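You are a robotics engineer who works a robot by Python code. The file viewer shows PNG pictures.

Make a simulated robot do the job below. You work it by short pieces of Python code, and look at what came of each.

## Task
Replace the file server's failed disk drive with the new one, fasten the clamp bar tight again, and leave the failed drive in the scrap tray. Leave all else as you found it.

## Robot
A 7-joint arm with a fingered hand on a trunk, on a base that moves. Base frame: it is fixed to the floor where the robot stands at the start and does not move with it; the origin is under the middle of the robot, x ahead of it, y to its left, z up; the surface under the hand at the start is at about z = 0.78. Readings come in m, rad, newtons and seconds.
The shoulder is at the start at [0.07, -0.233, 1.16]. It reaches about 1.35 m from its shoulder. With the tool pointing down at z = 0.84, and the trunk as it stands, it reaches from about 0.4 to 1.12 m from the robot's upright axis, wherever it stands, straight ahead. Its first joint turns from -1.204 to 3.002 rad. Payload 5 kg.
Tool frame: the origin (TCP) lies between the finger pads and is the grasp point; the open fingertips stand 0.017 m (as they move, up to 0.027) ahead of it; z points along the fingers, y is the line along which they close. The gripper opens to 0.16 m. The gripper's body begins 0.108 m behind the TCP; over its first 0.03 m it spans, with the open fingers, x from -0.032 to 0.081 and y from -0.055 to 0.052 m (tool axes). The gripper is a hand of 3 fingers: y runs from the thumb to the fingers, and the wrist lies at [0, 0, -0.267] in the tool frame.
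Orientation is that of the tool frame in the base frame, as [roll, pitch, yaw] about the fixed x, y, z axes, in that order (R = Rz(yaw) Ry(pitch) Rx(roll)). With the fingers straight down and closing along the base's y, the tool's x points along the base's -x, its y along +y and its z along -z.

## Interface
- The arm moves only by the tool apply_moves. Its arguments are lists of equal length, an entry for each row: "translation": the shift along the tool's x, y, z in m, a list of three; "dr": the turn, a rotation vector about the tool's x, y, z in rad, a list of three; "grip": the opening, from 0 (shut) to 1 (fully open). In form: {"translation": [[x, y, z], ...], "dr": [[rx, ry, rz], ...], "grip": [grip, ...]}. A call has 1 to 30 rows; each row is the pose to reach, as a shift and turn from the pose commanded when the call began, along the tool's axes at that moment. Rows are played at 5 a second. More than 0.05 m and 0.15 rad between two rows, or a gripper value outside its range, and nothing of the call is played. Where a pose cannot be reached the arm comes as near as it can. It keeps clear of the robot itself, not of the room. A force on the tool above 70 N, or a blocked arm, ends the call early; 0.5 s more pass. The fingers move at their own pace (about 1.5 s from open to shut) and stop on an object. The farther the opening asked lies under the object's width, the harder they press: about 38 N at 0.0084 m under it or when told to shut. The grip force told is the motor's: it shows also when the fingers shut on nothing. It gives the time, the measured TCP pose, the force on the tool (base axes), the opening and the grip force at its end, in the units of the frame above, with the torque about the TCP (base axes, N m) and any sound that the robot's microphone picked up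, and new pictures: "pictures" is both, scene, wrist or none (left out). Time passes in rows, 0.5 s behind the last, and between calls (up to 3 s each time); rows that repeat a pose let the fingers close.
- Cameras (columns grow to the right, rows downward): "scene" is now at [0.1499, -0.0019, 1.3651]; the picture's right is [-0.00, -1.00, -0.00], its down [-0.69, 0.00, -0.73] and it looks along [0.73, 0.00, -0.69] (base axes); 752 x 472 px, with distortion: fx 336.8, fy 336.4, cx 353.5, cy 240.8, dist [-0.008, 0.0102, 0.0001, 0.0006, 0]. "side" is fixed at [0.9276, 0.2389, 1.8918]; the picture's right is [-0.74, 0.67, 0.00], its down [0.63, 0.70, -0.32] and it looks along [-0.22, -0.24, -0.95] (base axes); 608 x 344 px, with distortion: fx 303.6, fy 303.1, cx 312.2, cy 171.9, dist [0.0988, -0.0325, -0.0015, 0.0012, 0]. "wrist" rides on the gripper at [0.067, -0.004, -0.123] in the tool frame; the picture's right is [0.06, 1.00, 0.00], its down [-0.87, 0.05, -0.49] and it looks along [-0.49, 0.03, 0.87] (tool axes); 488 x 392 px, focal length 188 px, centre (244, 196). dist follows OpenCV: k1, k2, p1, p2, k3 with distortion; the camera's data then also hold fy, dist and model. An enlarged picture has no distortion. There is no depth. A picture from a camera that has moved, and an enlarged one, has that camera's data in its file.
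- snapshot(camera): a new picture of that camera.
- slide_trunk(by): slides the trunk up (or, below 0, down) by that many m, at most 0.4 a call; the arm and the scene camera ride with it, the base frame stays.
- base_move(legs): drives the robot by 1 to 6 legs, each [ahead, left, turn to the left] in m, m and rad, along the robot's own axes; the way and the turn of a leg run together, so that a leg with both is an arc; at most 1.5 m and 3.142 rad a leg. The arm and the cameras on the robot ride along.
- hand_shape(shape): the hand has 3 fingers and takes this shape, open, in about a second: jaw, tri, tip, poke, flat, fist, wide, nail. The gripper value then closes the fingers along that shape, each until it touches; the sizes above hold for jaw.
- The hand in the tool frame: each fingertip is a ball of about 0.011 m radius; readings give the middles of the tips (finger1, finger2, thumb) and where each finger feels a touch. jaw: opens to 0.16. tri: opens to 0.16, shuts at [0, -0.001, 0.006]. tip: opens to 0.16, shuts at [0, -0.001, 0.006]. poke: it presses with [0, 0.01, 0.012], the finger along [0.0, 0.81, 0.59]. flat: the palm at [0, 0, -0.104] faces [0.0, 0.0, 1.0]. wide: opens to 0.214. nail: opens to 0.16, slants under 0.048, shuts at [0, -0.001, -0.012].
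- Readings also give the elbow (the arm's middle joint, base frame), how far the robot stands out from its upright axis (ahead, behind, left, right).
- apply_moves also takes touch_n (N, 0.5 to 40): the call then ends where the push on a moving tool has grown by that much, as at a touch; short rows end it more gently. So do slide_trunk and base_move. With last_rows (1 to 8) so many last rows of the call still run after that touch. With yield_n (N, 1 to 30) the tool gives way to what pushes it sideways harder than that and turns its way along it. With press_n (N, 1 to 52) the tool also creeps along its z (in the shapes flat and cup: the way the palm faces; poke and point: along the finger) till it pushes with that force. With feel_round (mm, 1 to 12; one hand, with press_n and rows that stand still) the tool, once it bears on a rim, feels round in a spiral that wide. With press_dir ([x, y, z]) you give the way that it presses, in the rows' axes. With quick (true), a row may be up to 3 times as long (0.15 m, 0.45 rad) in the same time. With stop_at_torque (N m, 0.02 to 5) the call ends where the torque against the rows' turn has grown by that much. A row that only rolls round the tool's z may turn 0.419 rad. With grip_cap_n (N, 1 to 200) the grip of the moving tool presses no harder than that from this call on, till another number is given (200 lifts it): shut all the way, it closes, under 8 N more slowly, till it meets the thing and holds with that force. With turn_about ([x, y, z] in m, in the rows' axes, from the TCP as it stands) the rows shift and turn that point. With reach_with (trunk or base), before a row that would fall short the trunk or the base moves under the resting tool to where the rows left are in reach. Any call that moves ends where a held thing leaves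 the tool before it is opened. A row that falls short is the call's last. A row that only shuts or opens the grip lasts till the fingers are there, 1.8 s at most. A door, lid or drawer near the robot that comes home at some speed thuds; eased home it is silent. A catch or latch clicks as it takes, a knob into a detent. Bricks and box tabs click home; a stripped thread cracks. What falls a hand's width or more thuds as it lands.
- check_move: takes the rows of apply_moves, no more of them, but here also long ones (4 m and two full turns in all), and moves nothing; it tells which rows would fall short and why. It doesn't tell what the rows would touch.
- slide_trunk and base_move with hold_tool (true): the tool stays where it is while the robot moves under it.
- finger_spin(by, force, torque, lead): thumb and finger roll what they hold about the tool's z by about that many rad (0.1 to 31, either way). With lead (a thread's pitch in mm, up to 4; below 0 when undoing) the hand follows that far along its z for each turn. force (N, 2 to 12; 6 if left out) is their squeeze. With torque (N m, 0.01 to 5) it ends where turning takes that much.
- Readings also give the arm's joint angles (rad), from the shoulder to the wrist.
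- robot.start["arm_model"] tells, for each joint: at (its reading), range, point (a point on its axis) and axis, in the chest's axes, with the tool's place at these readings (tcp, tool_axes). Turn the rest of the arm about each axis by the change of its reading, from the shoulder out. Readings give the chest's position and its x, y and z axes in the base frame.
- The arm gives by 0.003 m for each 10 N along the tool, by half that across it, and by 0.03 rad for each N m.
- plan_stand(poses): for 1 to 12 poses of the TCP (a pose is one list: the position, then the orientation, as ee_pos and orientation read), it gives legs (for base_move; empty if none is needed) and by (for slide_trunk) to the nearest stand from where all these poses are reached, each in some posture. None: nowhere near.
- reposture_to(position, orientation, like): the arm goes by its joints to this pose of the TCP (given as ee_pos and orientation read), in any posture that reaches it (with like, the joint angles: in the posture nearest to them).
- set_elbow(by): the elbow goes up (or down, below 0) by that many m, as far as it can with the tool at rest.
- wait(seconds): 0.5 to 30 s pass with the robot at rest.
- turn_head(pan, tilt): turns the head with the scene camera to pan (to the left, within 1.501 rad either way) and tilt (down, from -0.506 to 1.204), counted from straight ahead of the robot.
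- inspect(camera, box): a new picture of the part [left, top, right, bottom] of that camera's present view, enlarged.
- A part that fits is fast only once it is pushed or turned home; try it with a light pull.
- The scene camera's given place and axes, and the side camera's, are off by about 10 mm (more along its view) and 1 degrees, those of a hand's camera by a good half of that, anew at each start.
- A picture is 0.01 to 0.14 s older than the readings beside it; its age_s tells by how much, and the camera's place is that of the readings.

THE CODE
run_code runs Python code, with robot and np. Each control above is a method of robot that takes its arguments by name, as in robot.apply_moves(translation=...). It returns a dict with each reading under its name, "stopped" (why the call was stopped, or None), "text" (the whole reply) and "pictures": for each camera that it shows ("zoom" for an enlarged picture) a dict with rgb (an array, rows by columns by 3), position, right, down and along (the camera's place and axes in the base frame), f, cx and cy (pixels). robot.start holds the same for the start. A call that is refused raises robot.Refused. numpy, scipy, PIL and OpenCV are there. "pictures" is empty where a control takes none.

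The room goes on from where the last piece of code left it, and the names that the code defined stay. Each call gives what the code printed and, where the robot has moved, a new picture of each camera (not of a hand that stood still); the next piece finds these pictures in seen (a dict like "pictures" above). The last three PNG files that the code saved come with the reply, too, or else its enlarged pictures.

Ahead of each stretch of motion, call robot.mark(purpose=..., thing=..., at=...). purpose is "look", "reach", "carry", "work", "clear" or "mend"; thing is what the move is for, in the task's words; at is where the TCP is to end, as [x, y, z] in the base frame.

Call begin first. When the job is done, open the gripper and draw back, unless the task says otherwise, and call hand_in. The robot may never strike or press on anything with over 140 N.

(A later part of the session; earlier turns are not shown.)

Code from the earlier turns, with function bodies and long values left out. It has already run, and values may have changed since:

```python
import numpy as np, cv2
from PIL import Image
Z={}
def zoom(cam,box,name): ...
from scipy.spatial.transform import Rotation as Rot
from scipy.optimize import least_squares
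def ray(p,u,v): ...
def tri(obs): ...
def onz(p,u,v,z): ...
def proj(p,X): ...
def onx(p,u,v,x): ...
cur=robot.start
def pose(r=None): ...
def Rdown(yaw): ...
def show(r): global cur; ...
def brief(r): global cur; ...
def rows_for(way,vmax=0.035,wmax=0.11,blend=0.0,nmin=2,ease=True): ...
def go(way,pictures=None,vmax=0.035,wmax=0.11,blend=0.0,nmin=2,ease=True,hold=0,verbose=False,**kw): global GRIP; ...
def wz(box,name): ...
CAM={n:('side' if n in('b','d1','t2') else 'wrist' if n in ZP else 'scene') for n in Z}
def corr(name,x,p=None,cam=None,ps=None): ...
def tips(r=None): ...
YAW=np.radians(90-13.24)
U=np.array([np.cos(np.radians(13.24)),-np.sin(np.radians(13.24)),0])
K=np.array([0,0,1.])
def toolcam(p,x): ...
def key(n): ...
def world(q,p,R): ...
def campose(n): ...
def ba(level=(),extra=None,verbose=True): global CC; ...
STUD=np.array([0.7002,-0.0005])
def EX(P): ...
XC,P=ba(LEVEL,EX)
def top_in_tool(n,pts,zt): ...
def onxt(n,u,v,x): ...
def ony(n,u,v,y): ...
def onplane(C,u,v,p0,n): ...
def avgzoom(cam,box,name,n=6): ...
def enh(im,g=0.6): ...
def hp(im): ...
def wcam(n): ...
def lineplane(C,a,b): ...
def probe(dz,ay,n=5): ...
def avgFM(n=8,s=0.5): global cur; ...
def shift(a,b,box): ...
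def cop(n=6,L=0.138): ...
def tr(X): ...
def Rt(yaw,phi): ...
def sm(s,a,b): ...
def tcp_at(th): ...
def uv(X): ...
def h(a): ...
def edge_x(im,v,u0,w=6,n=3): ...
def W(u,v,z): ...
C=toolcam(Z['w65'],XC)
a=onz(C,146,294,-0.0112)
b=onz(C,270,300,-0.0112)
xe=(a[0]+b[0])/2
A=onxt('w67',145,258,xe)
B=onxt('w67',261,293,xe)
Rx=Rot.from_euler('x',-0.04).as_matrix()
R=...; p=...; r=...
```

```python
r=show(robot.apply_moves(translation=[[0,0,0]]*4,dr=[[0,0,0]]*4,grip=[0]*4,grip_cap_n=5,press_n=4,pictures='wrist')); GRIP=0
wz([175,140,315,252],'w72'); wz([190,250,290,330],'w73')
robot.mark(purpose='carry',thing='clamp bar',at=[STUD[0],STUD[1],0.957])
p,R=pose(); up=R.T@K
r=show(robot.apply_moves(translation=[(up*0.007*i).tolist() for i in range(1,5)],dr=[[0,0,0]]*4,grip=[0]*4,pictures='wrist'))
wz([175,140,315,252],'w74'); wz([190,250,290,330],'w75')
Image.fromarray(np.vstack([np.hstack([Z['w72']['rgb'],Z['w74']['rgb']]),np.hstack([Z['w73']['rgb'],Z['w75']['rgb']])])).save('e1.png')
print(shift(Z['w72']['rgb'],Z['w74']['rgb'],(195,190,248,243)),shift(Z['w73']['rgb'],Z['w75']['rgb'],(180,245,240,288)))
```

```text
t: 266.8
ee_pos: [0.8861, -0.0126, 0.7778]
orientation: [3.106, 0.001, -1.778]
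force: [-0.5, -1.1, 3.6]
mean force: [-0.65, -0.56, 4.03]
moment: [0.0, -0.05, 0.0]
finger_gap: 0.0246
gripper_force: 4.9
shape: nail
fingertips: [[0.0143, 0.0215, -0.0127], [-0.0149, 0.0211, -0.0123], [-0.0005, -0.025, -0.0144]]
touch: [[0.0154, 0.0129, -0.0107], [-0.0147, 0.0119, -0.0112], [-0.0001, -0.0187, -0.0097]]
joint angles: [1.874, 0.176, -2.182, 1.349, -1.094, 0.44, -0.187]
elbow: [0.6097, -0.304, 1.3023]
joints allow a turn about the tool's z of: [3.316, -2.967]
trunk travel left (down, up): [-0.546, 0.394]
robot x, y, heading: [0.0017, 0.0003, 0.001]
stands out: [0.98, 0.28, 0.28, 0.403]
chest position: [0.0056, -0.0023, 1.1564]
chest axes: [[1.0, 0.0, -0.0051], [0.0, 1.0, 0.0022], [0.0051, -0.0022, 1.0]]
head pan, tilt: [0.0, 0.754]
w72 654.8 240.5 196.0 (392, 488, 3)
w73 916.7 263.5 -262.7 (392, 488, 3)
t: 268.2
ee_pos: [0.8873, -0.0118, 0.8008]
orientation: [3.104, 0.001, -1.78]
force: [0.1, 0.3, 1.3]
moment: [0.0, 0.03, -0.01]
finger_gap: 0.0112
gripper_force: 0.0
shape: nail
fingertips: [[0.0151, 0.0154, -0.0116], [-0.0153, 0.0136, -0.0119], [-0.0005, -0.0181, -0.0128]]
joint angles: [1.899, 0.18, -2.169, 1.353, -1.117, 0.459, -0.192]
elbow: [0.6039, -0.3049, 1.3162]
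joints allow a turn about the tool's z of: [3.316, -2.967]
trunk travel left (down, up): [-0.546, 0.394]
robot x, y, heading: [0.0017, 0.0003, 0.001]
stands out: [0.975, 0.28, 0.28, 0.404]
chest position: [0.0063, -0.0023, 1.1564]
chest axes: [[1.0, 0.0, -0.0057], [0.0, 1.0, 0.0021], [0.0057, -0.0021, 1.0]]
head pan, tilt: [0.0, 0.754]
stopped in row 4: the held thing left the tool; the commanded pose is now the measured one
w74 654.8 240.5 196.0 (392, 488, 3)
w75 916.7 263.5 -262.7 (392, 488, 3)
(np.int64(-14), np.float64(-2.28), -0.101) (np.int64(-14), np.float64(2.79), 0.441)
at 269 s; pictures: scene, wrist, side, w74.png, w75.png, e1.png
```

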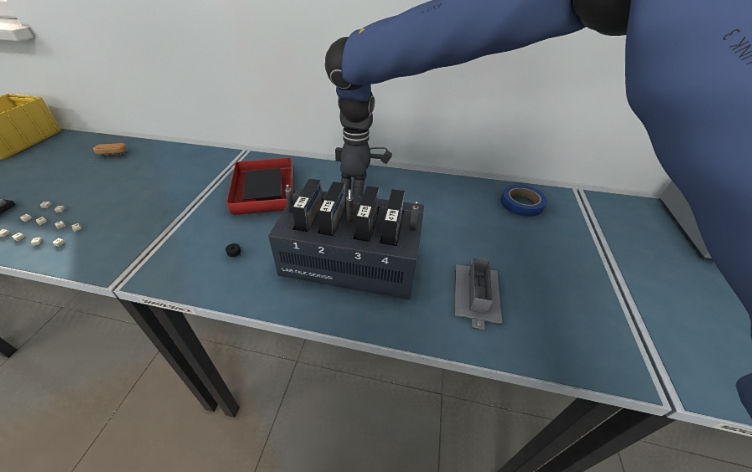

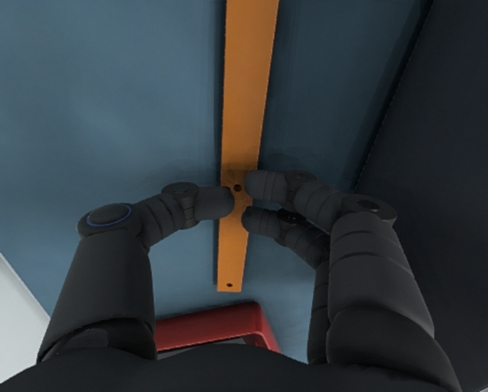

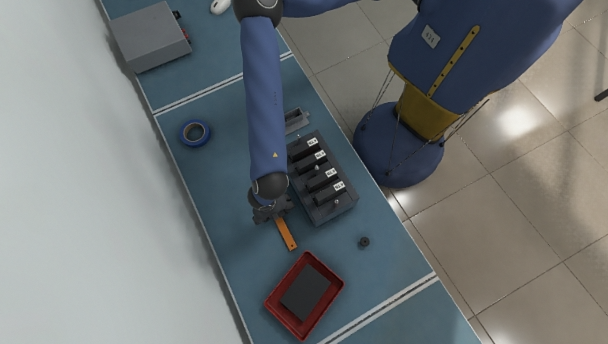

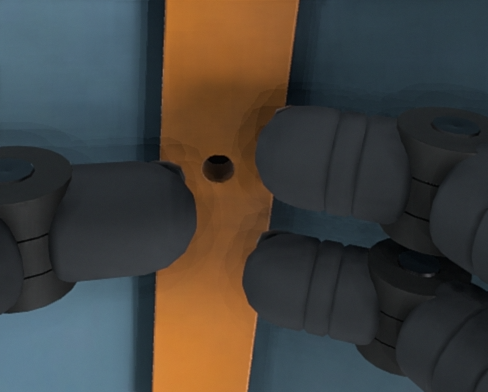

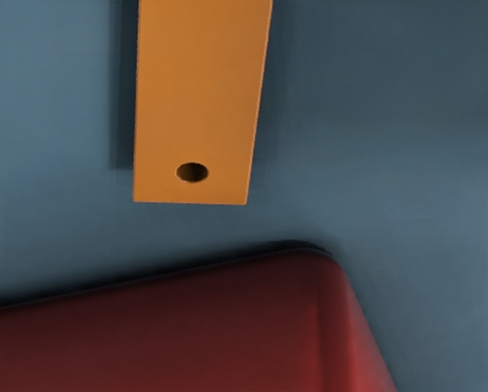

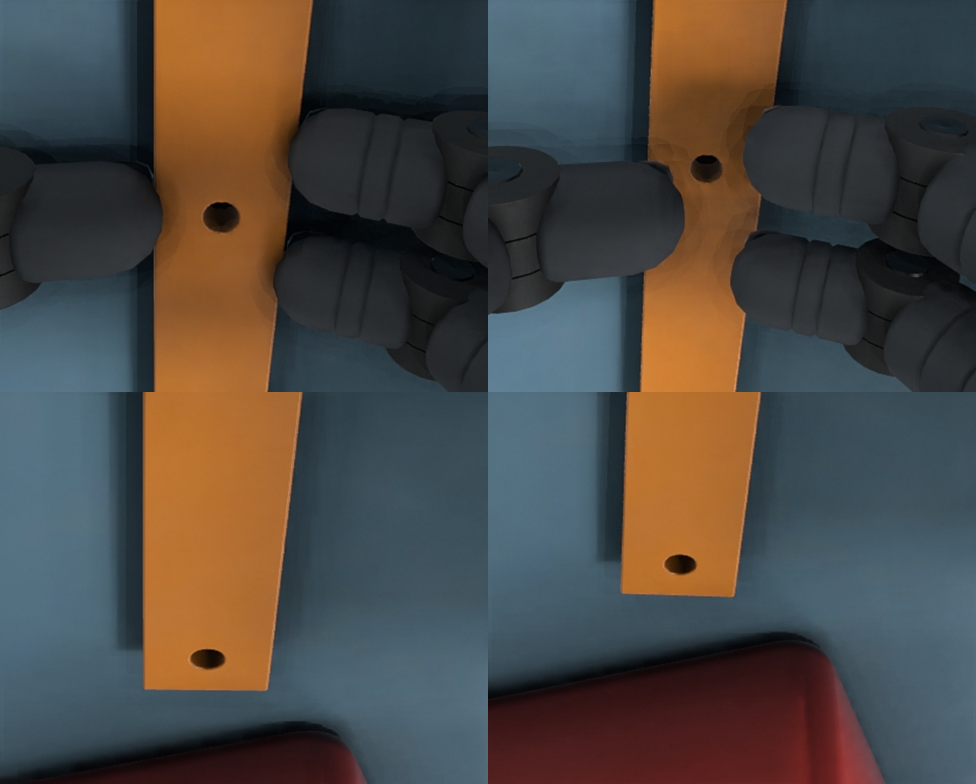

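```python
def sl(n,a,x,tip):
    j=onxt(n,*a,x); print(n,'j3',j,'tip',tip,'slant',round(np.degrees(np.arctan2(abs(j[1])-abs(tip[0]),tip[1]-j[2])),1))
sl('w6',(375,122),0.027,(0.0419,0.006))    # tip, gap .064
sl('w18',(455,147),0.027,(0.0227,0.006))   # tip, gap .023
sl('w18',(57,202),0.012,(0.0214,0.0055))
sl('w7',(163,158),0.012,(0.0438,0.005))
sl('w32',(405,143),0.027,(0.052,0.006))    # jaw, gap .087
sl('w33',(148,200),0.012,(0.0584,0.005))
C=toolcam(Z['w73'],XC)
for z in(-0.009,-0.011,-0.013): print(z,np.linalg.norm(onz(C,145,297,z)-onz(C,269,298,z)))
zt=cur['ee_pos'][2]-0.7892
p,R=pose(); Cw=wcam if False else None
CAM['w74']=CAM['w75']='wrist'
hc=onz(wcam('w74'),218,168,0.7892); hl=onz(wcam('w75'),192,172,0.7892); print(uv(hc),uv(hl),uv(p))
```

```text
w6 j3 [ 0.027   0.0567 -0.0177] tip (0.0419, 0.006) slant 32.1
w18 j3 [ 0.027   0.0405 -0.0152] tip (0.0227, 0.006) slant 40.0
w18 j3 [ 0.012  -0.0336 -0.0179] tip (0.0214, 0.0055) slant 27.5
w7 j3 [ 0.012  -0.0514 -0.0195] tip (0.0438, 0.005) slant 17.2
w32 j3 [ 0.027   0.0647 -0.0186] tip (0.052, 0.006) slant 27.3
w33 j3 [ 0.012  -0.0616 -0.0201] tip (0.0584, 0.005) slant 7.4
-0.009 0.02851857037595937
-0.011 0.028044249995186326
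-0.013 0.027569929614413277
[0.1882 0.0318 0.7892] [0.1894 0.1603 0.7892] [0.185  0.0314 0.8008]
at 269 s; pictures: none, as the robot has not moved
```

```python
robot.mark(purpose='mend',thing='clamp bar',at=W(0.1885,0.0318,0.798).tolist())
Rg=Rdown(YAW-0.006)@Rot.from_euler('x',-0.012).as_matrix(); GRIP=0.07
r=go([(W(0.199,0.0315,0.818),Rg,0.3)],vmax=0.01,ease=False,hold=1)
if not r['stopped']:
    r=brief(robot.hand_shape(shape='tip')); GRIP=1.0
    r=go([(W(0.197,0.0315,0.816),Rg,0.55),(W(0.189,0.0315,0.811),Rg,0.28)],vmax=0.002,ease=False,hold=2)
    print(uv(pose()[0]))
    if not r['stopped']:
        r=go([(W(0.1885,0.0315,0.790),Rg,0.28)],vmax=0.002,ease=False,touch_n=4,pictures='wrist',verbose=True)
        wz([175,130,315,242],'w76'); wz([190,235,290,315],'w77')
```

```text
t 269.8 pos [0.902, -0.0165, 0.8165] ori [3.134, -0.001, -1.802] F [-0.1, -0.3, 0.0] M [0.01, -0.04, 0.02] gap 0.0484 gf 0.0 stop None
t 270.7 pos [0.9006, -0.0165, 0.8181] ori [3.134, -0.001, -1.802] F [-0.8, -0.2, 0.0] M [0.0, -0.02, 0.02] gap 0.16 gf 0.0 stop None
t 273.0 pos [0.892, -0.0118, 0.81] ori [3.124, -0.002, -1.811] F [-0.4, -0.2, -0.1] M [0.0, 0.02, 0.01] gap 0.0464 gf 1.2 stop None
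[0.1896 0.0325 0.81  ]
t: 275.5
ee_pos: [0.8906, -0.0109, 0.7999]
orientation: [3.134, 0.002, -1.815]
force: [0.9, -1.2, 1.4]
moment: [-0.09, -0.15, -0.06]
finger_gap: 0.0444
gripper_force: 0.0
shape: tip
fingertips: [[0.0149, 0.0335, 0.0056], [-0.015, 0.0328, 0.0057], [-0.0002, -0.0331, 0.0046]]
touch: [-, -, [0.0013, -0.0379, 0.0188]]
joint angles: [1.892, 0.187, -2.155, 1.365, -1.117, 0.414, -0.148]
elbow: [0.6086, -0.3051, 1.3118]
joints allow a turn about the tool's z of: [3.316, -2.967]
trunk travel left (down, up): [-0.546, 0.394]
robot x, y, heading: [0.0017, 0.0003, 0.001]
stands out: [0.976, 0.28, 0.28, 0.408]
chest position: [0.0058, -0.0023, 1.1564]
chest axes: [[1.0, 0.0, -0.0052], [0.0, 1.0, 0.0022], [0.0052, -0.0022, 1.0]]
head pan, tilt: [0.0, 0.754]
stopped in row 10: the force on the tool changed by as much as was asked; the commanded pose now lies on the row's line, as far along as the tool got
w76 654.8 240.5 230.9 (392, 488, 3)
w77 916.7 263.5 -189.5 (392, 488, 3)
at 275 s; pictures: scene, wrist, side, w76.png, w77.png
```

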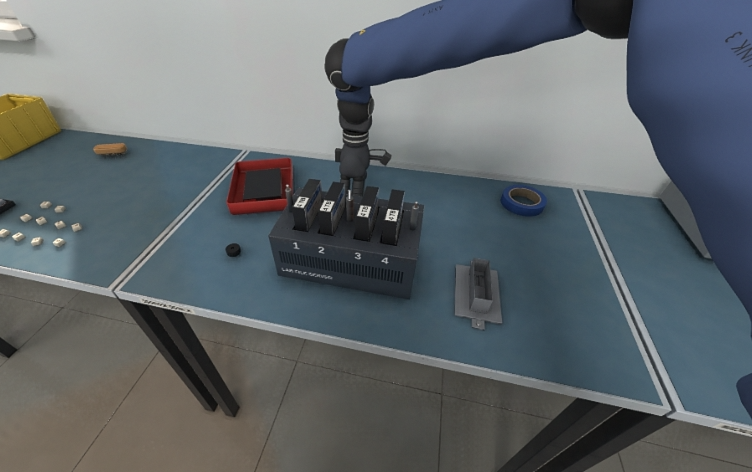

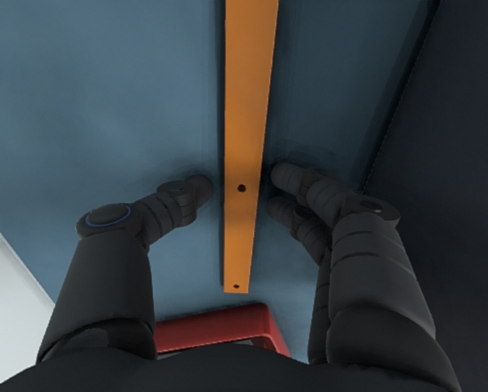

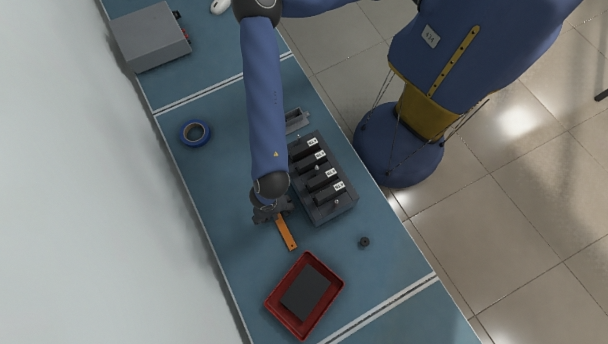

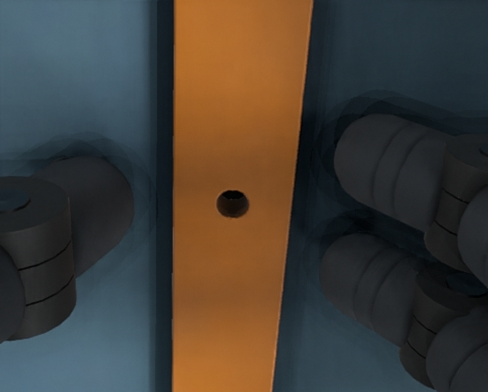

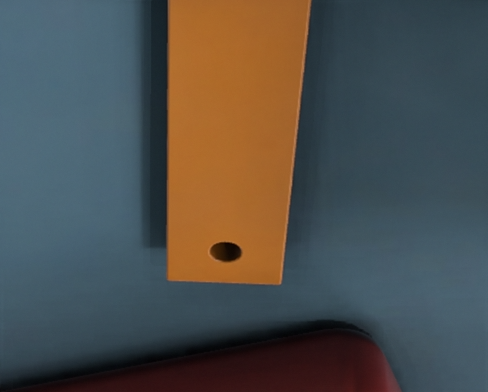

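```python
r=show(robot.apply_moves(translation=[[0,0,0]]*7,dr=[[0,0,0]]*7,grip=[0.28,0.28,0.28,0,0,0,0],grip_cap_n=16,press_n=10,pictures='wrist')); GRIP=0
wz([175,130,315,242],'w78'); wz([190,235,290,315],'w79')
```

```text
t: 277.4
ee_pos: [0.8927, -0.0118, 0.7974]
orientation: [-3.139, 0.001, -1.814]
force: [2.5, -1.6, 9.4]
mean force: [1.57, -1.35, 8.73]
moment: [-0.11, -0.26, -0.02]
finger_gap: 0.0256
gripper_force: 0.8
shape: tip
fingertips: [[0.0148, 0.0211, 0.0052], [-0.0155, 0.0229, 0.0064], [-0.0004, -0.0269, 0.0047]]
touch: [[0.0163, 0.0167, 0.0153], -, [0.0017, -0.0287, 0.018]]
joint angles: [1.892, 0.187, -2.155, 1.367, -1.114, 0.403, -0.147]
elbow: [0.6086, -0.3051, 1.3118]
joints allow a turn about the tool's z of: [3.316, -2.967]
trunk travel left (down, up): [-0.546, 0.394]
robot x, y, heading: [0.0017, 0.0003, 0.001]
stands out: [0.973, 0.28, 0.28, 0.408]
chest position: [0.0055, -0.002, 1.1553]
chest axes: [[1.0, 0.0, -0.0047], [0.0, 1.0, 0.0022], [0.0047, -0.0022, 1.0]]
head pan, tilt: [0.0, 0.754]
w78 654.8 240.5 230.9 (392, 488, 3)
w79 916.7 263.5 -189.5 (392, 488, 3)
at 277 s; pictures: scene, wrist, side, w78.png, w79.png
```

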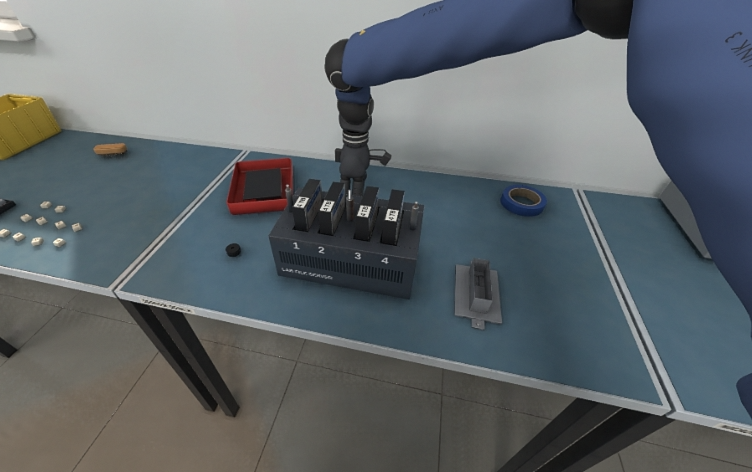

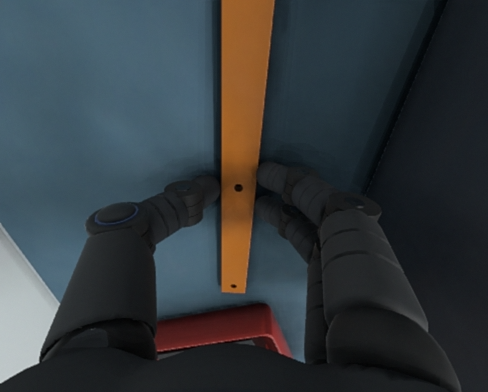

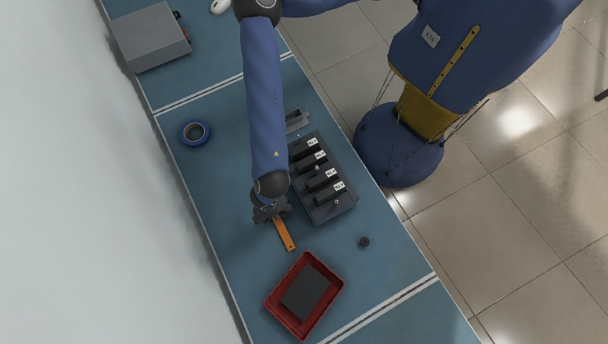

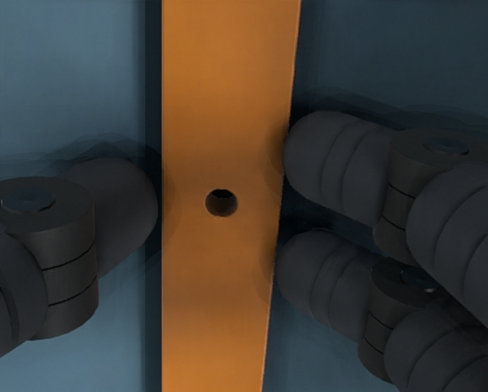

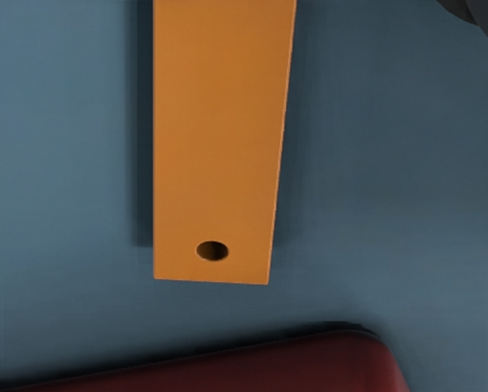

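```python
r=show(robot.apply_moves(translation=[[0,0,0]]*5,dr=[[0,0,0]]*5,grip=[0]*5,grip_cap_n=18,press_n=9,pictures='wrist'))
wz([175,130,315,242],'w78'); wz([190,235,290,315],'w79')
```

```text
t: 278.6
ee_pos: [0.8927, -0.0108, 0.7982]
orientation: [3.139, 0.003, -1.813]
force: [2.7, -1.0, 8.0]
mean force: [3.6, -0.88, 8.54]
moment: [-0.05, -0.16, 0.0]
finger_gap: 0.0254
gripper_force: 8.6
shape: tip
fingertips: [[0.0147, 0.0191, 0.0061], [-0.0153, 0.0183, 0.0049], [0.0002, -0.0251, 0.0043]]
touch: [[0.0148, 0.0109, 0.0076], [-0.0155, 0.0109, 0.0077], [0.0014, -0.0209, 0.0123]]
joint angles: [1.89, 0.187, -2.155, 1.365, -1.115, 0.407, -0.148]
elbow: [0.605, -0.3081, 1.3109]
joints allow a turn about the tool's z of: [3.316, -2.967]
trunk travel left (down, up): [-0.546, 0.394]
robot x, y, heading: [0.0017, 0.0003, 0.001]
stands out: [0.972, 0.28, 0.28, 0.408]
chest position: [0.0057, -0.002, 1.1554]
chest axes: [[1.0, 0.0, -0.0049], [0.0, 1.0, 0.0022], [0.0049, -0.0022, 1.0]]
head pan, tilt: [0.0, 0.754]
w78 654.8 240.5 230.9 (392, 488, 3)
w79 916.7 263.5 -189.5 (392, 488, 3)
at 279 s; pictures: scene, wrist, side, w78.png, w79.png
```

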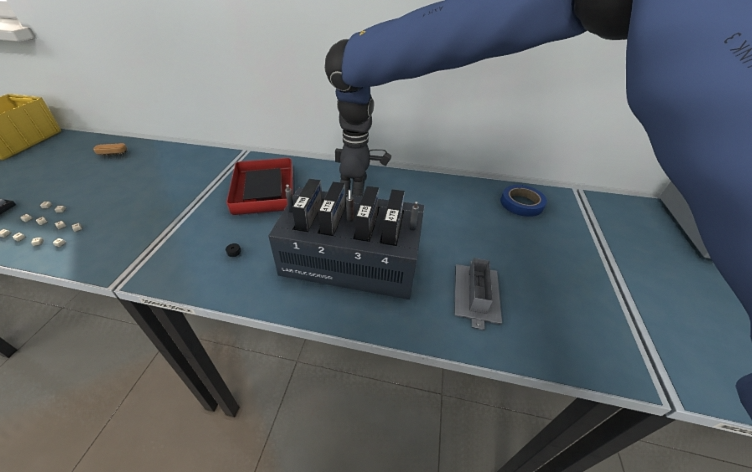

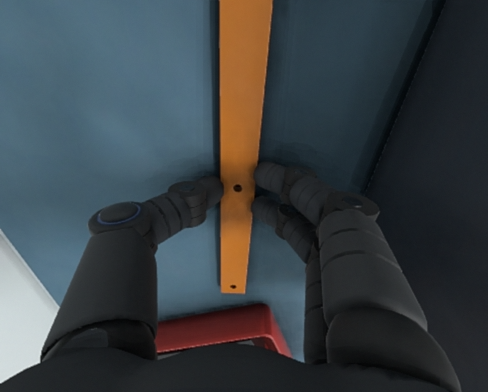

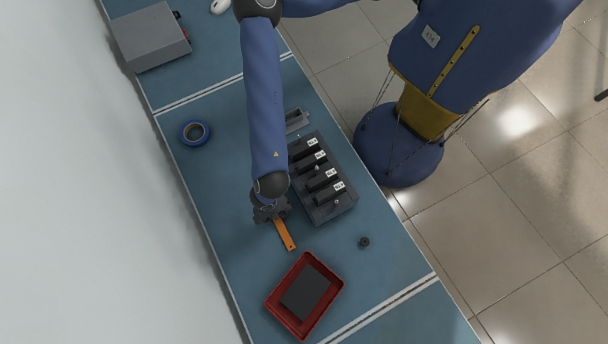

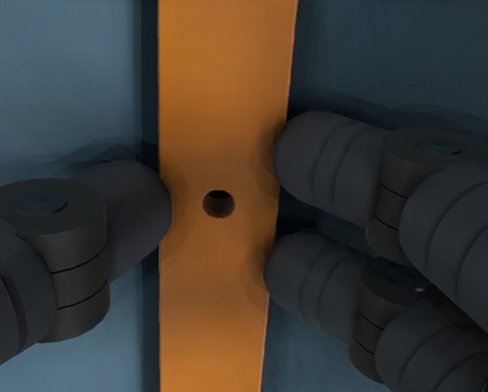

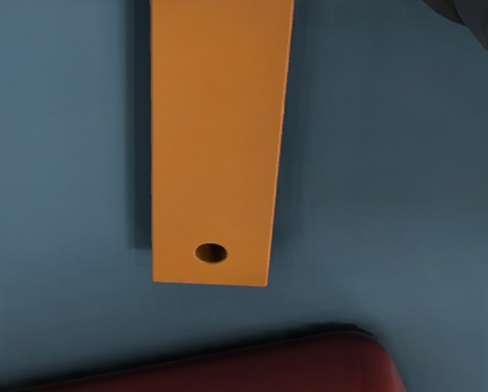

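```python
robot.mark(purpose='carry',thing='clamp bar',at=[STUD[0],STUD[1],0.977])
zs=[0,0,0.001,0.002,0.003,0.004,0.006,0.009,0.013,0.018]
r=show(robot.apply_moves(translation=[[0,0,-z] for z in zs],dr=[[0,0,0]]*len(zs),grip=[0]*len(zs),grip_cap_n=18,pictures='wrist'))
wz([175,130,315,242],'w80'); wz([190,235,290,315],'w81')
if not r['stopped']:
    r=brief(robot.wait(seconds=2)); print(r['fingertips'],r.get('touch')); wz([175,130,315,242],'w82'); wz([190,235,290,315],'w83')
    print('lift',shift(Z['w78']['rgb'],Z['w80']['rgb'],(195,180,245,228)),shift(Z['w79']['rgb'],Z['w81']['rgb'],(180,235,240,272)))
    print('creep',shift(Z['w80']['rgb'],Z['w82']['rgb'],(195,180,245,228)),shift(Z['w81']['rgb'],Z['w83']['rgb'],(180,235,240,272)))
```

```text
t: 281.1
ee_pos: [0.8905, -0.0103, 0.8055]
orientation: [3.129, 0.001, -1.813]
force: [0.3, 0.0, -0.2]
moment: [-0.01, 0.03, -0.03]
finger_gap: 0.0169
gripper_force: 10.9
shape: tip
fingertips: [[0.0147, 0.0119, 0.0044], [-0.0148, 0.0142, 0.0042], [0.0, -0.0163, 0.002]]
joint angles: [1.899, 0.188, -2.149, 1.363, -1.127, 0.422, -0.154]
elbow: [0.6063, -0.3084, 1.3172]
joints allow a turn about the tool's z of: [3.316, -2.967]
trunk travel left (down, up): [-0.546, 0.394]
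robot x, y, heading: [0.0017, 0.0003, 0.001]
stands out: [0.967, 0.28, 0.28, 0.408]
chest position: [0.0065, -0.0032, 1.1549]
chest axes: [[1.0, 0.0, -0.0057], [0.0, 1.0, 0.0021], [0.0057, -0.0021, 1.0]]
head pan, tilt: [0.0, 0.754]
stopped in row 10: the held thing left the tool; the commanded pose is now the measured one
w80 654.8 240.5 230.9 (392, 488, 3)
w81 916.7 263.5 -189.5 (392, 488, 3)
at 282 s; pictures: scene, wrist, side, w80.png, w81.png
```

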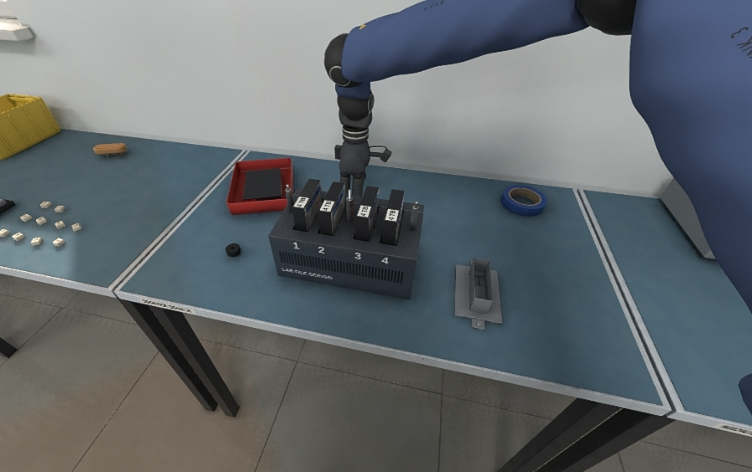

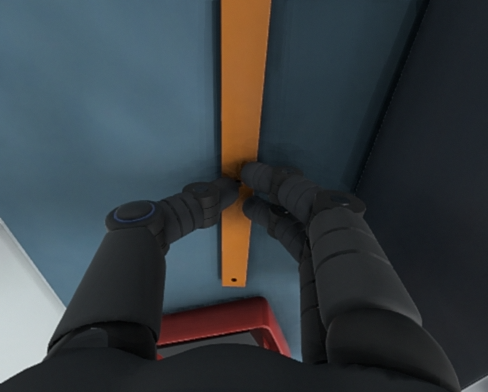

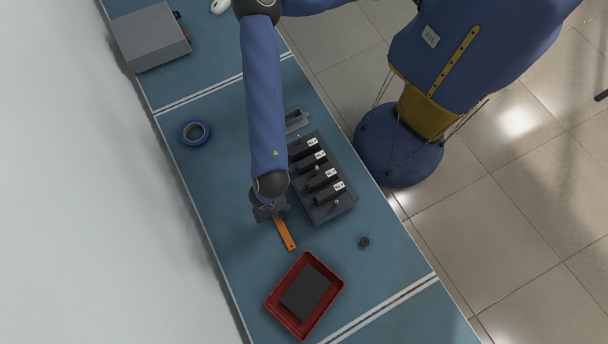

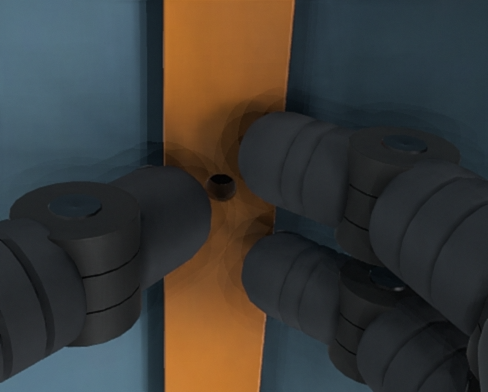

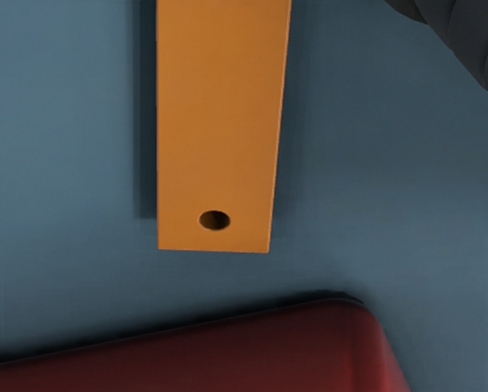

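```python
zt=cur['ee_pos'][2]-0.7892
hc=onz(toolcam(Z['w80'],XC),221,187,zt); hl=onz(toolcam(Z['w81'],XC),214,220,zt); ang=np.arctan2(hc[1]-hl[1],hc[0]-hl[0]); print(hc,hl,ang)
p,R=pose(); c=p+R@(hc+[0.0003,0.001,0]); print(uv(c))
robot.mark(purpose='mend',thing='clamp bar',at=[c[0],c[1],0.798])
Rg=R@Rot.from_euler('z',ang).as_matrix(); yawg=np.arctan2(-Rg[1,0],-Rg[0,0]); Rg=Rdown(yawg)@Rot.from_euler('x',-0.004).as_matrix()
GRIP=0.235
r=go([(np.array([c[0],c[1],0.809]),Rg,0.235)],vmax=0.003,ease=False,hold=2)
if not r['stopped']:
    r=go([(np.array([c[0],c[1],0.790]),Rg,0.235)],vmax=0.002,ease=False,touch_n=4); print(r['fingertips'],r.get('touch'))
    n=16
    r=show(robot.apply_moves(translation=[[0,0,0]]*n,dr=[[0,0,0]]*n,grip=[0.235]*3+[0]*(n-3),grip_cap_n=6,press_n=12,pictures='wrist')); GRIP=0
    wz([175,130,315,242],'w84'); wz([190,235,290,315],'w85')
```

```text
[ 0.0008 -0.0029  0.0163] [-0.1264 -0.0024  0.0163] -0.0037139497866529704
[0.1895 0.0325 0.7892]
t 282.5 pos [0.893, -0.0118, 0.8103] ori [-3.141, 0.006, -1.81] F [0.1, 0.5, 1.0] M [0.01, 0.02, -0.02] gap 0.0378 gf 0.1 stop None
t 284.9 pos [0.8916, -0.0133, 0.7989] ori [-3.141, -0.003, -1.811] F [1.0, -1.0, 2.0] M [0.03, -0.01, -0.01] gap 0.0379 gf 0.1 stop stopped in row 9: the force on the tool changed by as much as was asked; the commanded pose now lies on the row's line, as far along as the tool got
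[[0.0148, 0.029, 0.0059], [-0.0152, 0.0295, 0.0058], [-0.0004, -0.0303, 0.0052]] [None, [-0.0171, 0.0278, 0.0186], [-0.0033, -0.0343, 0.0189]]
t: 288.2
ee_pos: [0.8925, -0.0123, 0.7993]
orientation: [-3.136, -0.002, -1.807]
force: [3.9, -1.4, 11.8]
mean force: [1.78, -1.0, 11.11]
moment: [-0.1, -0.3, -0.01]
finger_gap: 0.026
gripper_force: 5.6
shape: tip
fingertips: [[0.0146, 0.0207, 0.0056], [-0.0152, 0.0217, 0.0059], [0.0, -0.0248, 0.0049]]
touch: [[0.0139, 0.0155, 0.0128], [-0.0154, 0.0128, 0.0082], [-0.001, -0.0251, 0.0154]]
joint angles: [1.888, 0.187, -2.152, 1.365, -1.122, 0.396, -0.157]
elbow: [0.6076, -0.3045, 1.3116]
joints allow a turn about the tool's z of: [3.316, -2.967]
trunk travel left (down, up): [-0.546, 0.394]
robot x, y, heading: [0.0017, 0.0003, 0.001]
stands out: [0.972, 0.28, 0.28, 0.407]
chest position: [0.0054, -0.003, 1.1552]
chest axes: [[1.0, 0.0, -0.0047], [0.0, 1.0, 0.0022], [0.0047, -0.0022, 1.0]]
head pan, tilt: [0.0, 0.754]
w84 654.8 240.5 230.9 (392, 488, 3)
w85 916.7 263.5 -189.5 (392, 488, 3)
at 288 s; pictures: scene, wrist, side, w84.png, w85.png
```

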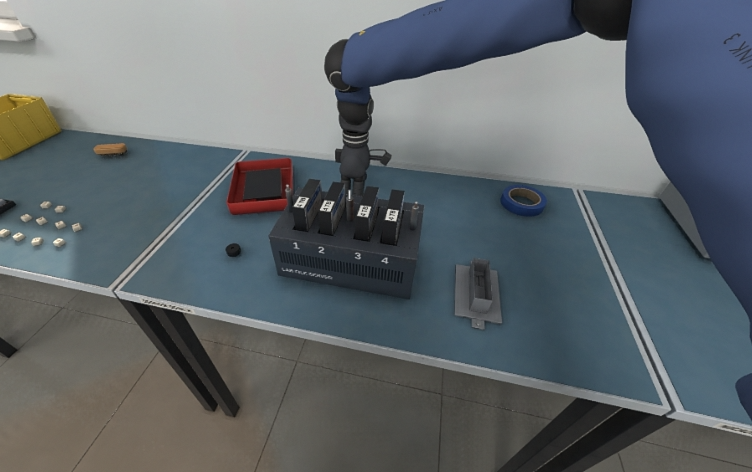

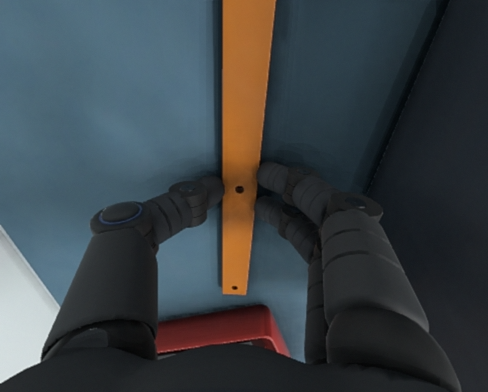

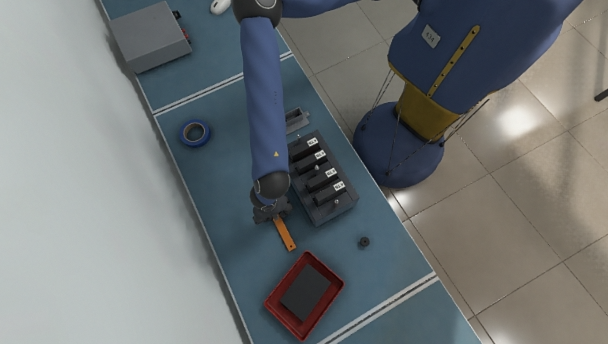

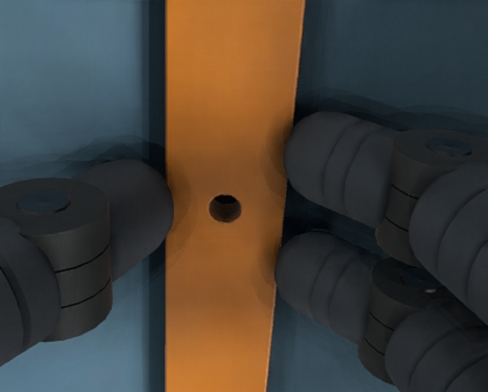

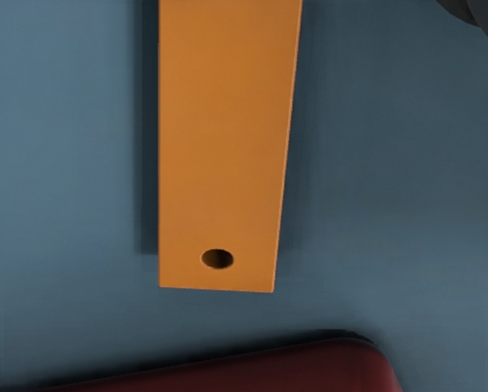

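```python
zs=[0.001,0.002,0.003,0.004,0.005,0.006,0.0075,0.009,0.011,0.014,0.018,0.022]
r=show(robot.apply_moves(translation=[[0,0,-z] for z in zs],dr=[[0,0,0]]*len(zs),grip=[0]*len(zs),grip_cap_n=6,pictures='wrist'))
wz([175,130,315,242],'w86'); wz([190,235,290,315],'w87')
if not r['stopped']:
    r=brief(robot.wait(seconds=2)); print(r['fingertips'],r.get('touch')); wz([175,130,315,242],'w88'); wz([190,235,290,315],'w89')
    print('lift',shift(Z['w84']['rgb'],Z['w86']['rgb'],(200,185,250,232)),shift(Z['w85']['rgb'],Z['w87']['rgb'],(188,240,248,278)))
    print('creep',shift(Z['w86']['rgb'],Z['w88']['rgb'],(200,180,250,228)),shift(Z['w87']['rgb'],Z['w89']['rgb'],(188,235,248,275)))
```

```text
t: 290.9
ee_pos: [0.8914, -0.0123, 0.8065]
orientation: [3.137, -0.002, -1.806]
force: [-0.6, -0.1, 0.2]
moment: [0.0, -0.02, 0.0]
finger_gap: 0.0078
gripper_force: 0.0
shape: tip
fingertips: [[0.0147, 0.0147, 0.0067], [-0.0147, 0.0154, 0.0071], [0.0006, -0.0156, 0.0051]]
touch: [[0.0121, 0.0128, 0.0182], [-0.015, 0.013, 0.0174], [-0.0003, -0.0148, 0.0164]]
joint angles: [1.895, 0.188, -2.145, 1.363, -1.136, 0.414, -0.164]
elbow: [0.6033, -0.3043, 1.3148]
joints allow a turn about the tool's z of: [3.316, -2.967]
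trunk travel left (down, up): [-0.546, 0.394]
robot x, y, heading: [0.0017, 0.0003, 0.001]
stands out: [0.964, 0.28, 0.28, 0.408]
chest position: [0.0073, -0.0022, 1.1561]
chest axes: [[1.0, 0.0, -0.0055], [0.0, 1.0, 0.0021], [0.0055, -0.0021, 1.0]]
head pan, tilt: [0.0, 0.754]
stopped in row 12: the held thing left the tool; the commanded pose is now the measured one
w86 654.8 240.5 230.9 (392, 488, 3)
w87 916.7 263.5 -189.5 (392, 488, 3)
at 291 s; pictures: scene, wrist, side, w86.png, w87.png
```

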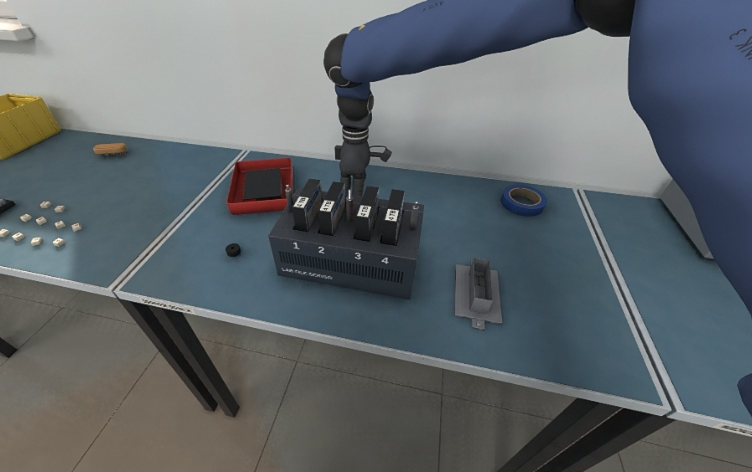

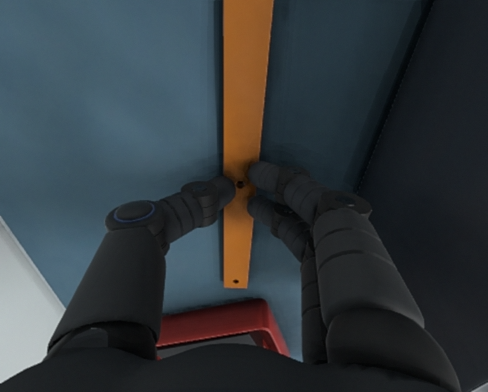

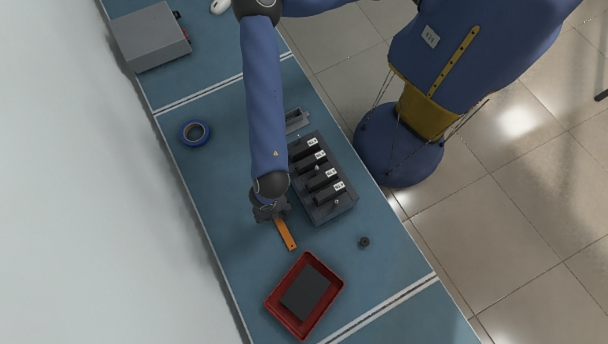

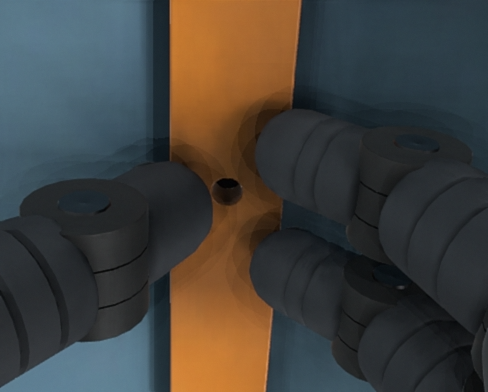

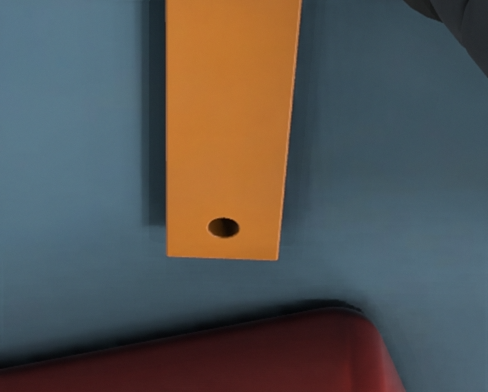

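```python
zt=cur['ee_pos'][2]-0.7892
hc=onz(toolcam(Z['w86'],XC),227,191,zt); hl=onz(toolcam(Z['w87'],XC),224,228,zt); ang=np.arctan2(hc[1]-hl[1],hc[0]-hl[0]); print(hc,hl,ang)
p,R=pose(); c=p+R@(hc+[0.0003,0.002,0]); print(uv(c))
robot.mark(purpose='mend',thing='clamp bar',at=[c[0],c[1],0.783])
Rg=R@Rot.from_euler('z',ang).as_matrix(); yawg=np.arctan2(-Rg[1,0],-Rg[0,0]); Rg=Rdown(yawg)@Rot.from_euler('x',-0.065).as_matrix()
GRIP=0.05; c2=np.array([c[0],c[1],0.0])
r=go([(c2+0.010*U+0.821*K,Rg,0.3)],vmax=0.008,ease=False,hold=1)
if not r['stopped']:
    r=brief(robot.hand_shape(shape='nail')); GRIP=1.0
    r=go([(c2+0.008*U+0.819*K,Rg,0.5),(c2+0.812*K,Rg,0.25),(c2+0.795*K,Rg,0.24)],vmax=0.0035,ease=False,hold=1)
    print(uv(pose()[0]),r['fingertips'])
    if not r['stopped']:
        r=go([(c2+0.772*K,Rg,0.24)],vmax=0.002,ease=False,touch_n=2.5,pictures='wrist',verbose=True)
        wz([175,140,315,252],'w90'); wz([190,250,290,330],'w91')
```

```text
[-0.0007 -0.0014  0.0173] [-0.1306  0.0001  0.0173] -0.011595918097408718
[0.1884 0.0322 0.7892]
t 292.1 pos [0.9025, -0.0138, 0.8218] ori [3.073, -0.003, -1.796] F [0.0, 0.0, -0.2] M [-0.01, 0.02, -0.01] gap 0.0463 gf 0.0 stop None
t 293.0 pos [0.9024, -0.0136, 0.8218] ori [3.077, -0.003, -1.795] F [0.2, 0.1, 1.0] M [-0.03, -0.02, 0.0] gap 0.16 gf 0.1 stop None
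t 295.7 pos [0.8885, -0.0126, 0.7939] ori [3.077, -0.003, -1.795] F [-0.2, 0.1, 0.2] M [0.0, 0.01, 0.0] gap 0.0406 gf 0.0 stop None
[0.1864 0.0309 0.7939] [[0.0152, 0.03, -0.0124], [-0.0148, 0.0304, -0.0122], [0.0002, -0.0336, -0.0129]]
t: 298.2
ee_pos: [0.8897, -0.0129, 0.7803]
orientation: [3.077, -0.001, -1.795]
force: [-0.4, -0.1, -0.2]
moment: [-0.03, 0.02, -0.03]
finger_gap: 0.0398
gripper_force: 0.0
shape: nail
fingertips: [[0.0152, 0.03, -0.0124], [-0.0148, 0.0304, -0.0122], [-0.0004, -0.0324, -0.0125]]
joint angles: [1.854, 0.175, -2.149, 1.304, -1.145, 0.461, -0.213]
elbow: [0.6111, -0.3008, 1.2928]
joints allow a turn about the tool's z of: [3.316, -2.967]
trunk travel left (down, up): [-0.546, 0.394]
robot x, y, heading: [0.0017, 0.0003, 0.001]
stands out: [0.987, 0.28, 0.28, 0.401]
chest position: [0.0075, -0.002, 1.156]
chest axes: [[1.0, 0.0, -0.0057], [0.0, 1.0, 0.002], [0.0057, -0.002, 1.0]]
head pan, tilt: [0.0, 0.754]
stopped in row 10: the force on the tool changed by as much as was asked; the commanded pose now lies on the row's line, as far along as the tool got
w90 654.8 240.5 196.0 (392, 488, 3)
w91 916.7 263.5 -262.7 (392, 488, 3)
at 298 s; pictures: scene, wrist, side, w90.png, w91.png
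```

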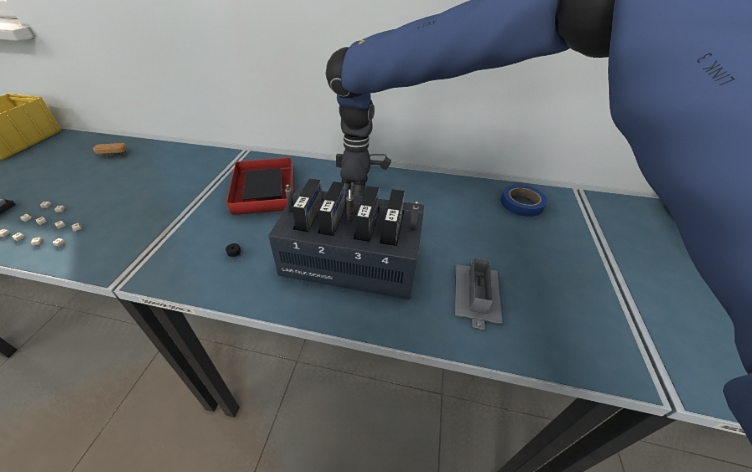

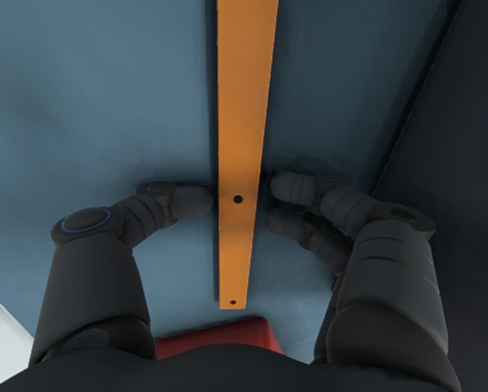

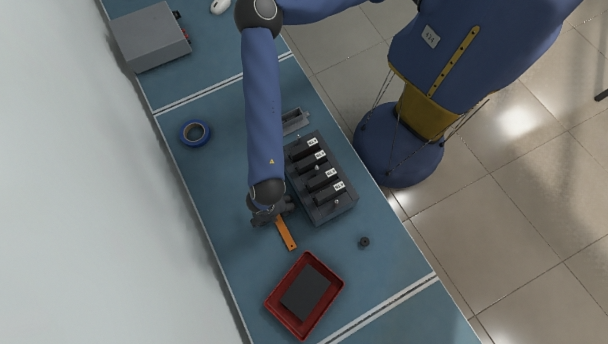

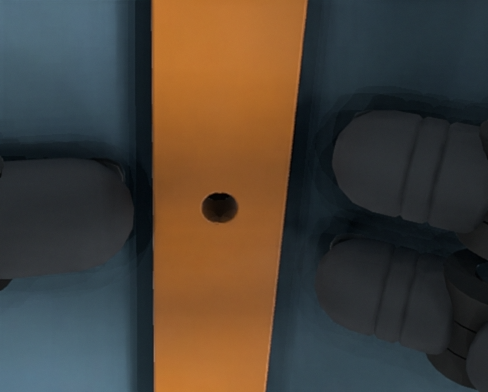

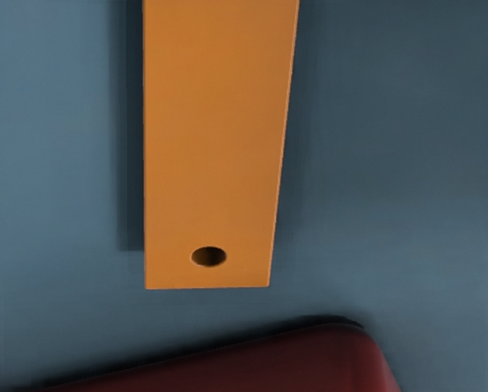

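```python
def bar_in_tool(nc,hc_,nl,hl_,cl,cr):
    """fit bar top pose (x,y,z,roll,pitch,yaw) in the tool frame"""
    Cc=toolcam(Z[nc],XC); Cl=toolcam(Z[nl],XC)
    def res(q):
        Rq=Rot.from_euler('xyz',q[3:]).as_matrix(); T=lambda v:q[:3]+Rq@np.array(v)
        return np.r_[proj(Cc,T([0,0,0]))-hc_,proj(Cl,T([-0.128,0,0]))-hl_,proj(Cl,T([-0.14,-0.014,0]))-cl,proj(Cl,T([-0.14,0.014,0]))-cr,q[4]/0.006]
    s=least_squares(res,[0,0,-0.005,0,0,0],x_scale=0.01); print('bar in tool',s.x,'res',np.abs(s.fun).max().round(2)); return s.x
bar_in_tool('w20',(235,213.5),'w21',(228,272),(169,301),(285,304))
bar_in_tool('w64',(221,216),'w65',(210,267),(146,294),(270,300))
bar_in_tool('w66',(214,205),'w67',(203,244.5),(145,258),(261,293))
bar_in_tool('w72',(221,217),'w73',(207,267),(145,297),(269,298))
q=bar_in_tool('w90',(220,208),'w91',(209,256.5),(145,290),(270,286))
```

```text
bar in tool [ 0.0001  0.0008  0.0041  0.0158 -0.0004 -0.0073] res 0.75
bar in tool [-0.0006 -0.0018 -0.0117 -0.0047  0.0005 -0.0012] res 0.88
bar in tool [-0.001  -0.0035 -0.0066 -0.2468  0.0002 -0.0011] res 0.48
bar in tool [-0.0009 -0.0019 -0.0115  0.0352  0.      0.0012] res 1.34
bar in tool [ 0.0006 -0.0022 -0.0103  0.0742  0.0008 -0.0019] res 0.48
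at 298 s; pictures: none, as the robot has not moved
```

```python
p,R=pose(); up=R.T@K; t=(up*0.004+np.array([0.0004,0,0])).tolist()
r=show(robot.apply_moves(translation=[t]*7,dr=[[0,0,0]]*7,grip=[0.24,0.24]+[0]*5,grip_cap_n=16,pictures='wrist')); GRIP=0
wz([175,140,315,252],'w92'); wz([190,250,290,330],'w93')
```

```text
t: 301.0
ee_pos: [0.8911, -0.0127, 0.7851]
orientation: [3.079, -0.001, -1.795]
force: [2.2, 0.7, 2.0]
mean force: [0.64, 0.29, 1.35]
moment: [-0.04, -0.04, -0.02]
finger_gap: 0.0184
gripper_force: 14.0
shape: nail
fingertips: [[0.0149, 0.0173, -0.0111], [-0.0153, 0.0183, -0.0108], [0.0007, -0.0238, -0.0137]]
touch: [[0.014, 0.0117, -0.0019], [-0.015, 0.0121, -0.0016], [0.0003, -0.0163, -0.0032]]
joint angles: [1.859, 0.176, -2.145, 1.306, -1.148, 0.464, -0.215]
elbow: [0.6114, -0.2996, 1.2941]
joints allow a turn about the tool's z of: [3.316, -2.967]
trunk travel left (down, up): [-0.546, 0.394]
robot x, y, heading: [0.0017, 0.0003, 0.001]
stands out: [0.983, 0.28, 0.28, 0.402]
chest position: [0.0073, -0.0021, 1.1561]
chest axes: [[1.0, 0.0, -0.0055], [0.0, 1.0, 0.0021], [0.0055, -0.0021, 1.0]]
head pan, tilt: [0.0, 0.754]
w92 654.8 240.5 196.0 (392, 488, 3)
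w93 916.7 263.5 -262.7 (392, 488, 3)
at 301 s; pictures: scene, wrist, side, w92.png, w93.png
```

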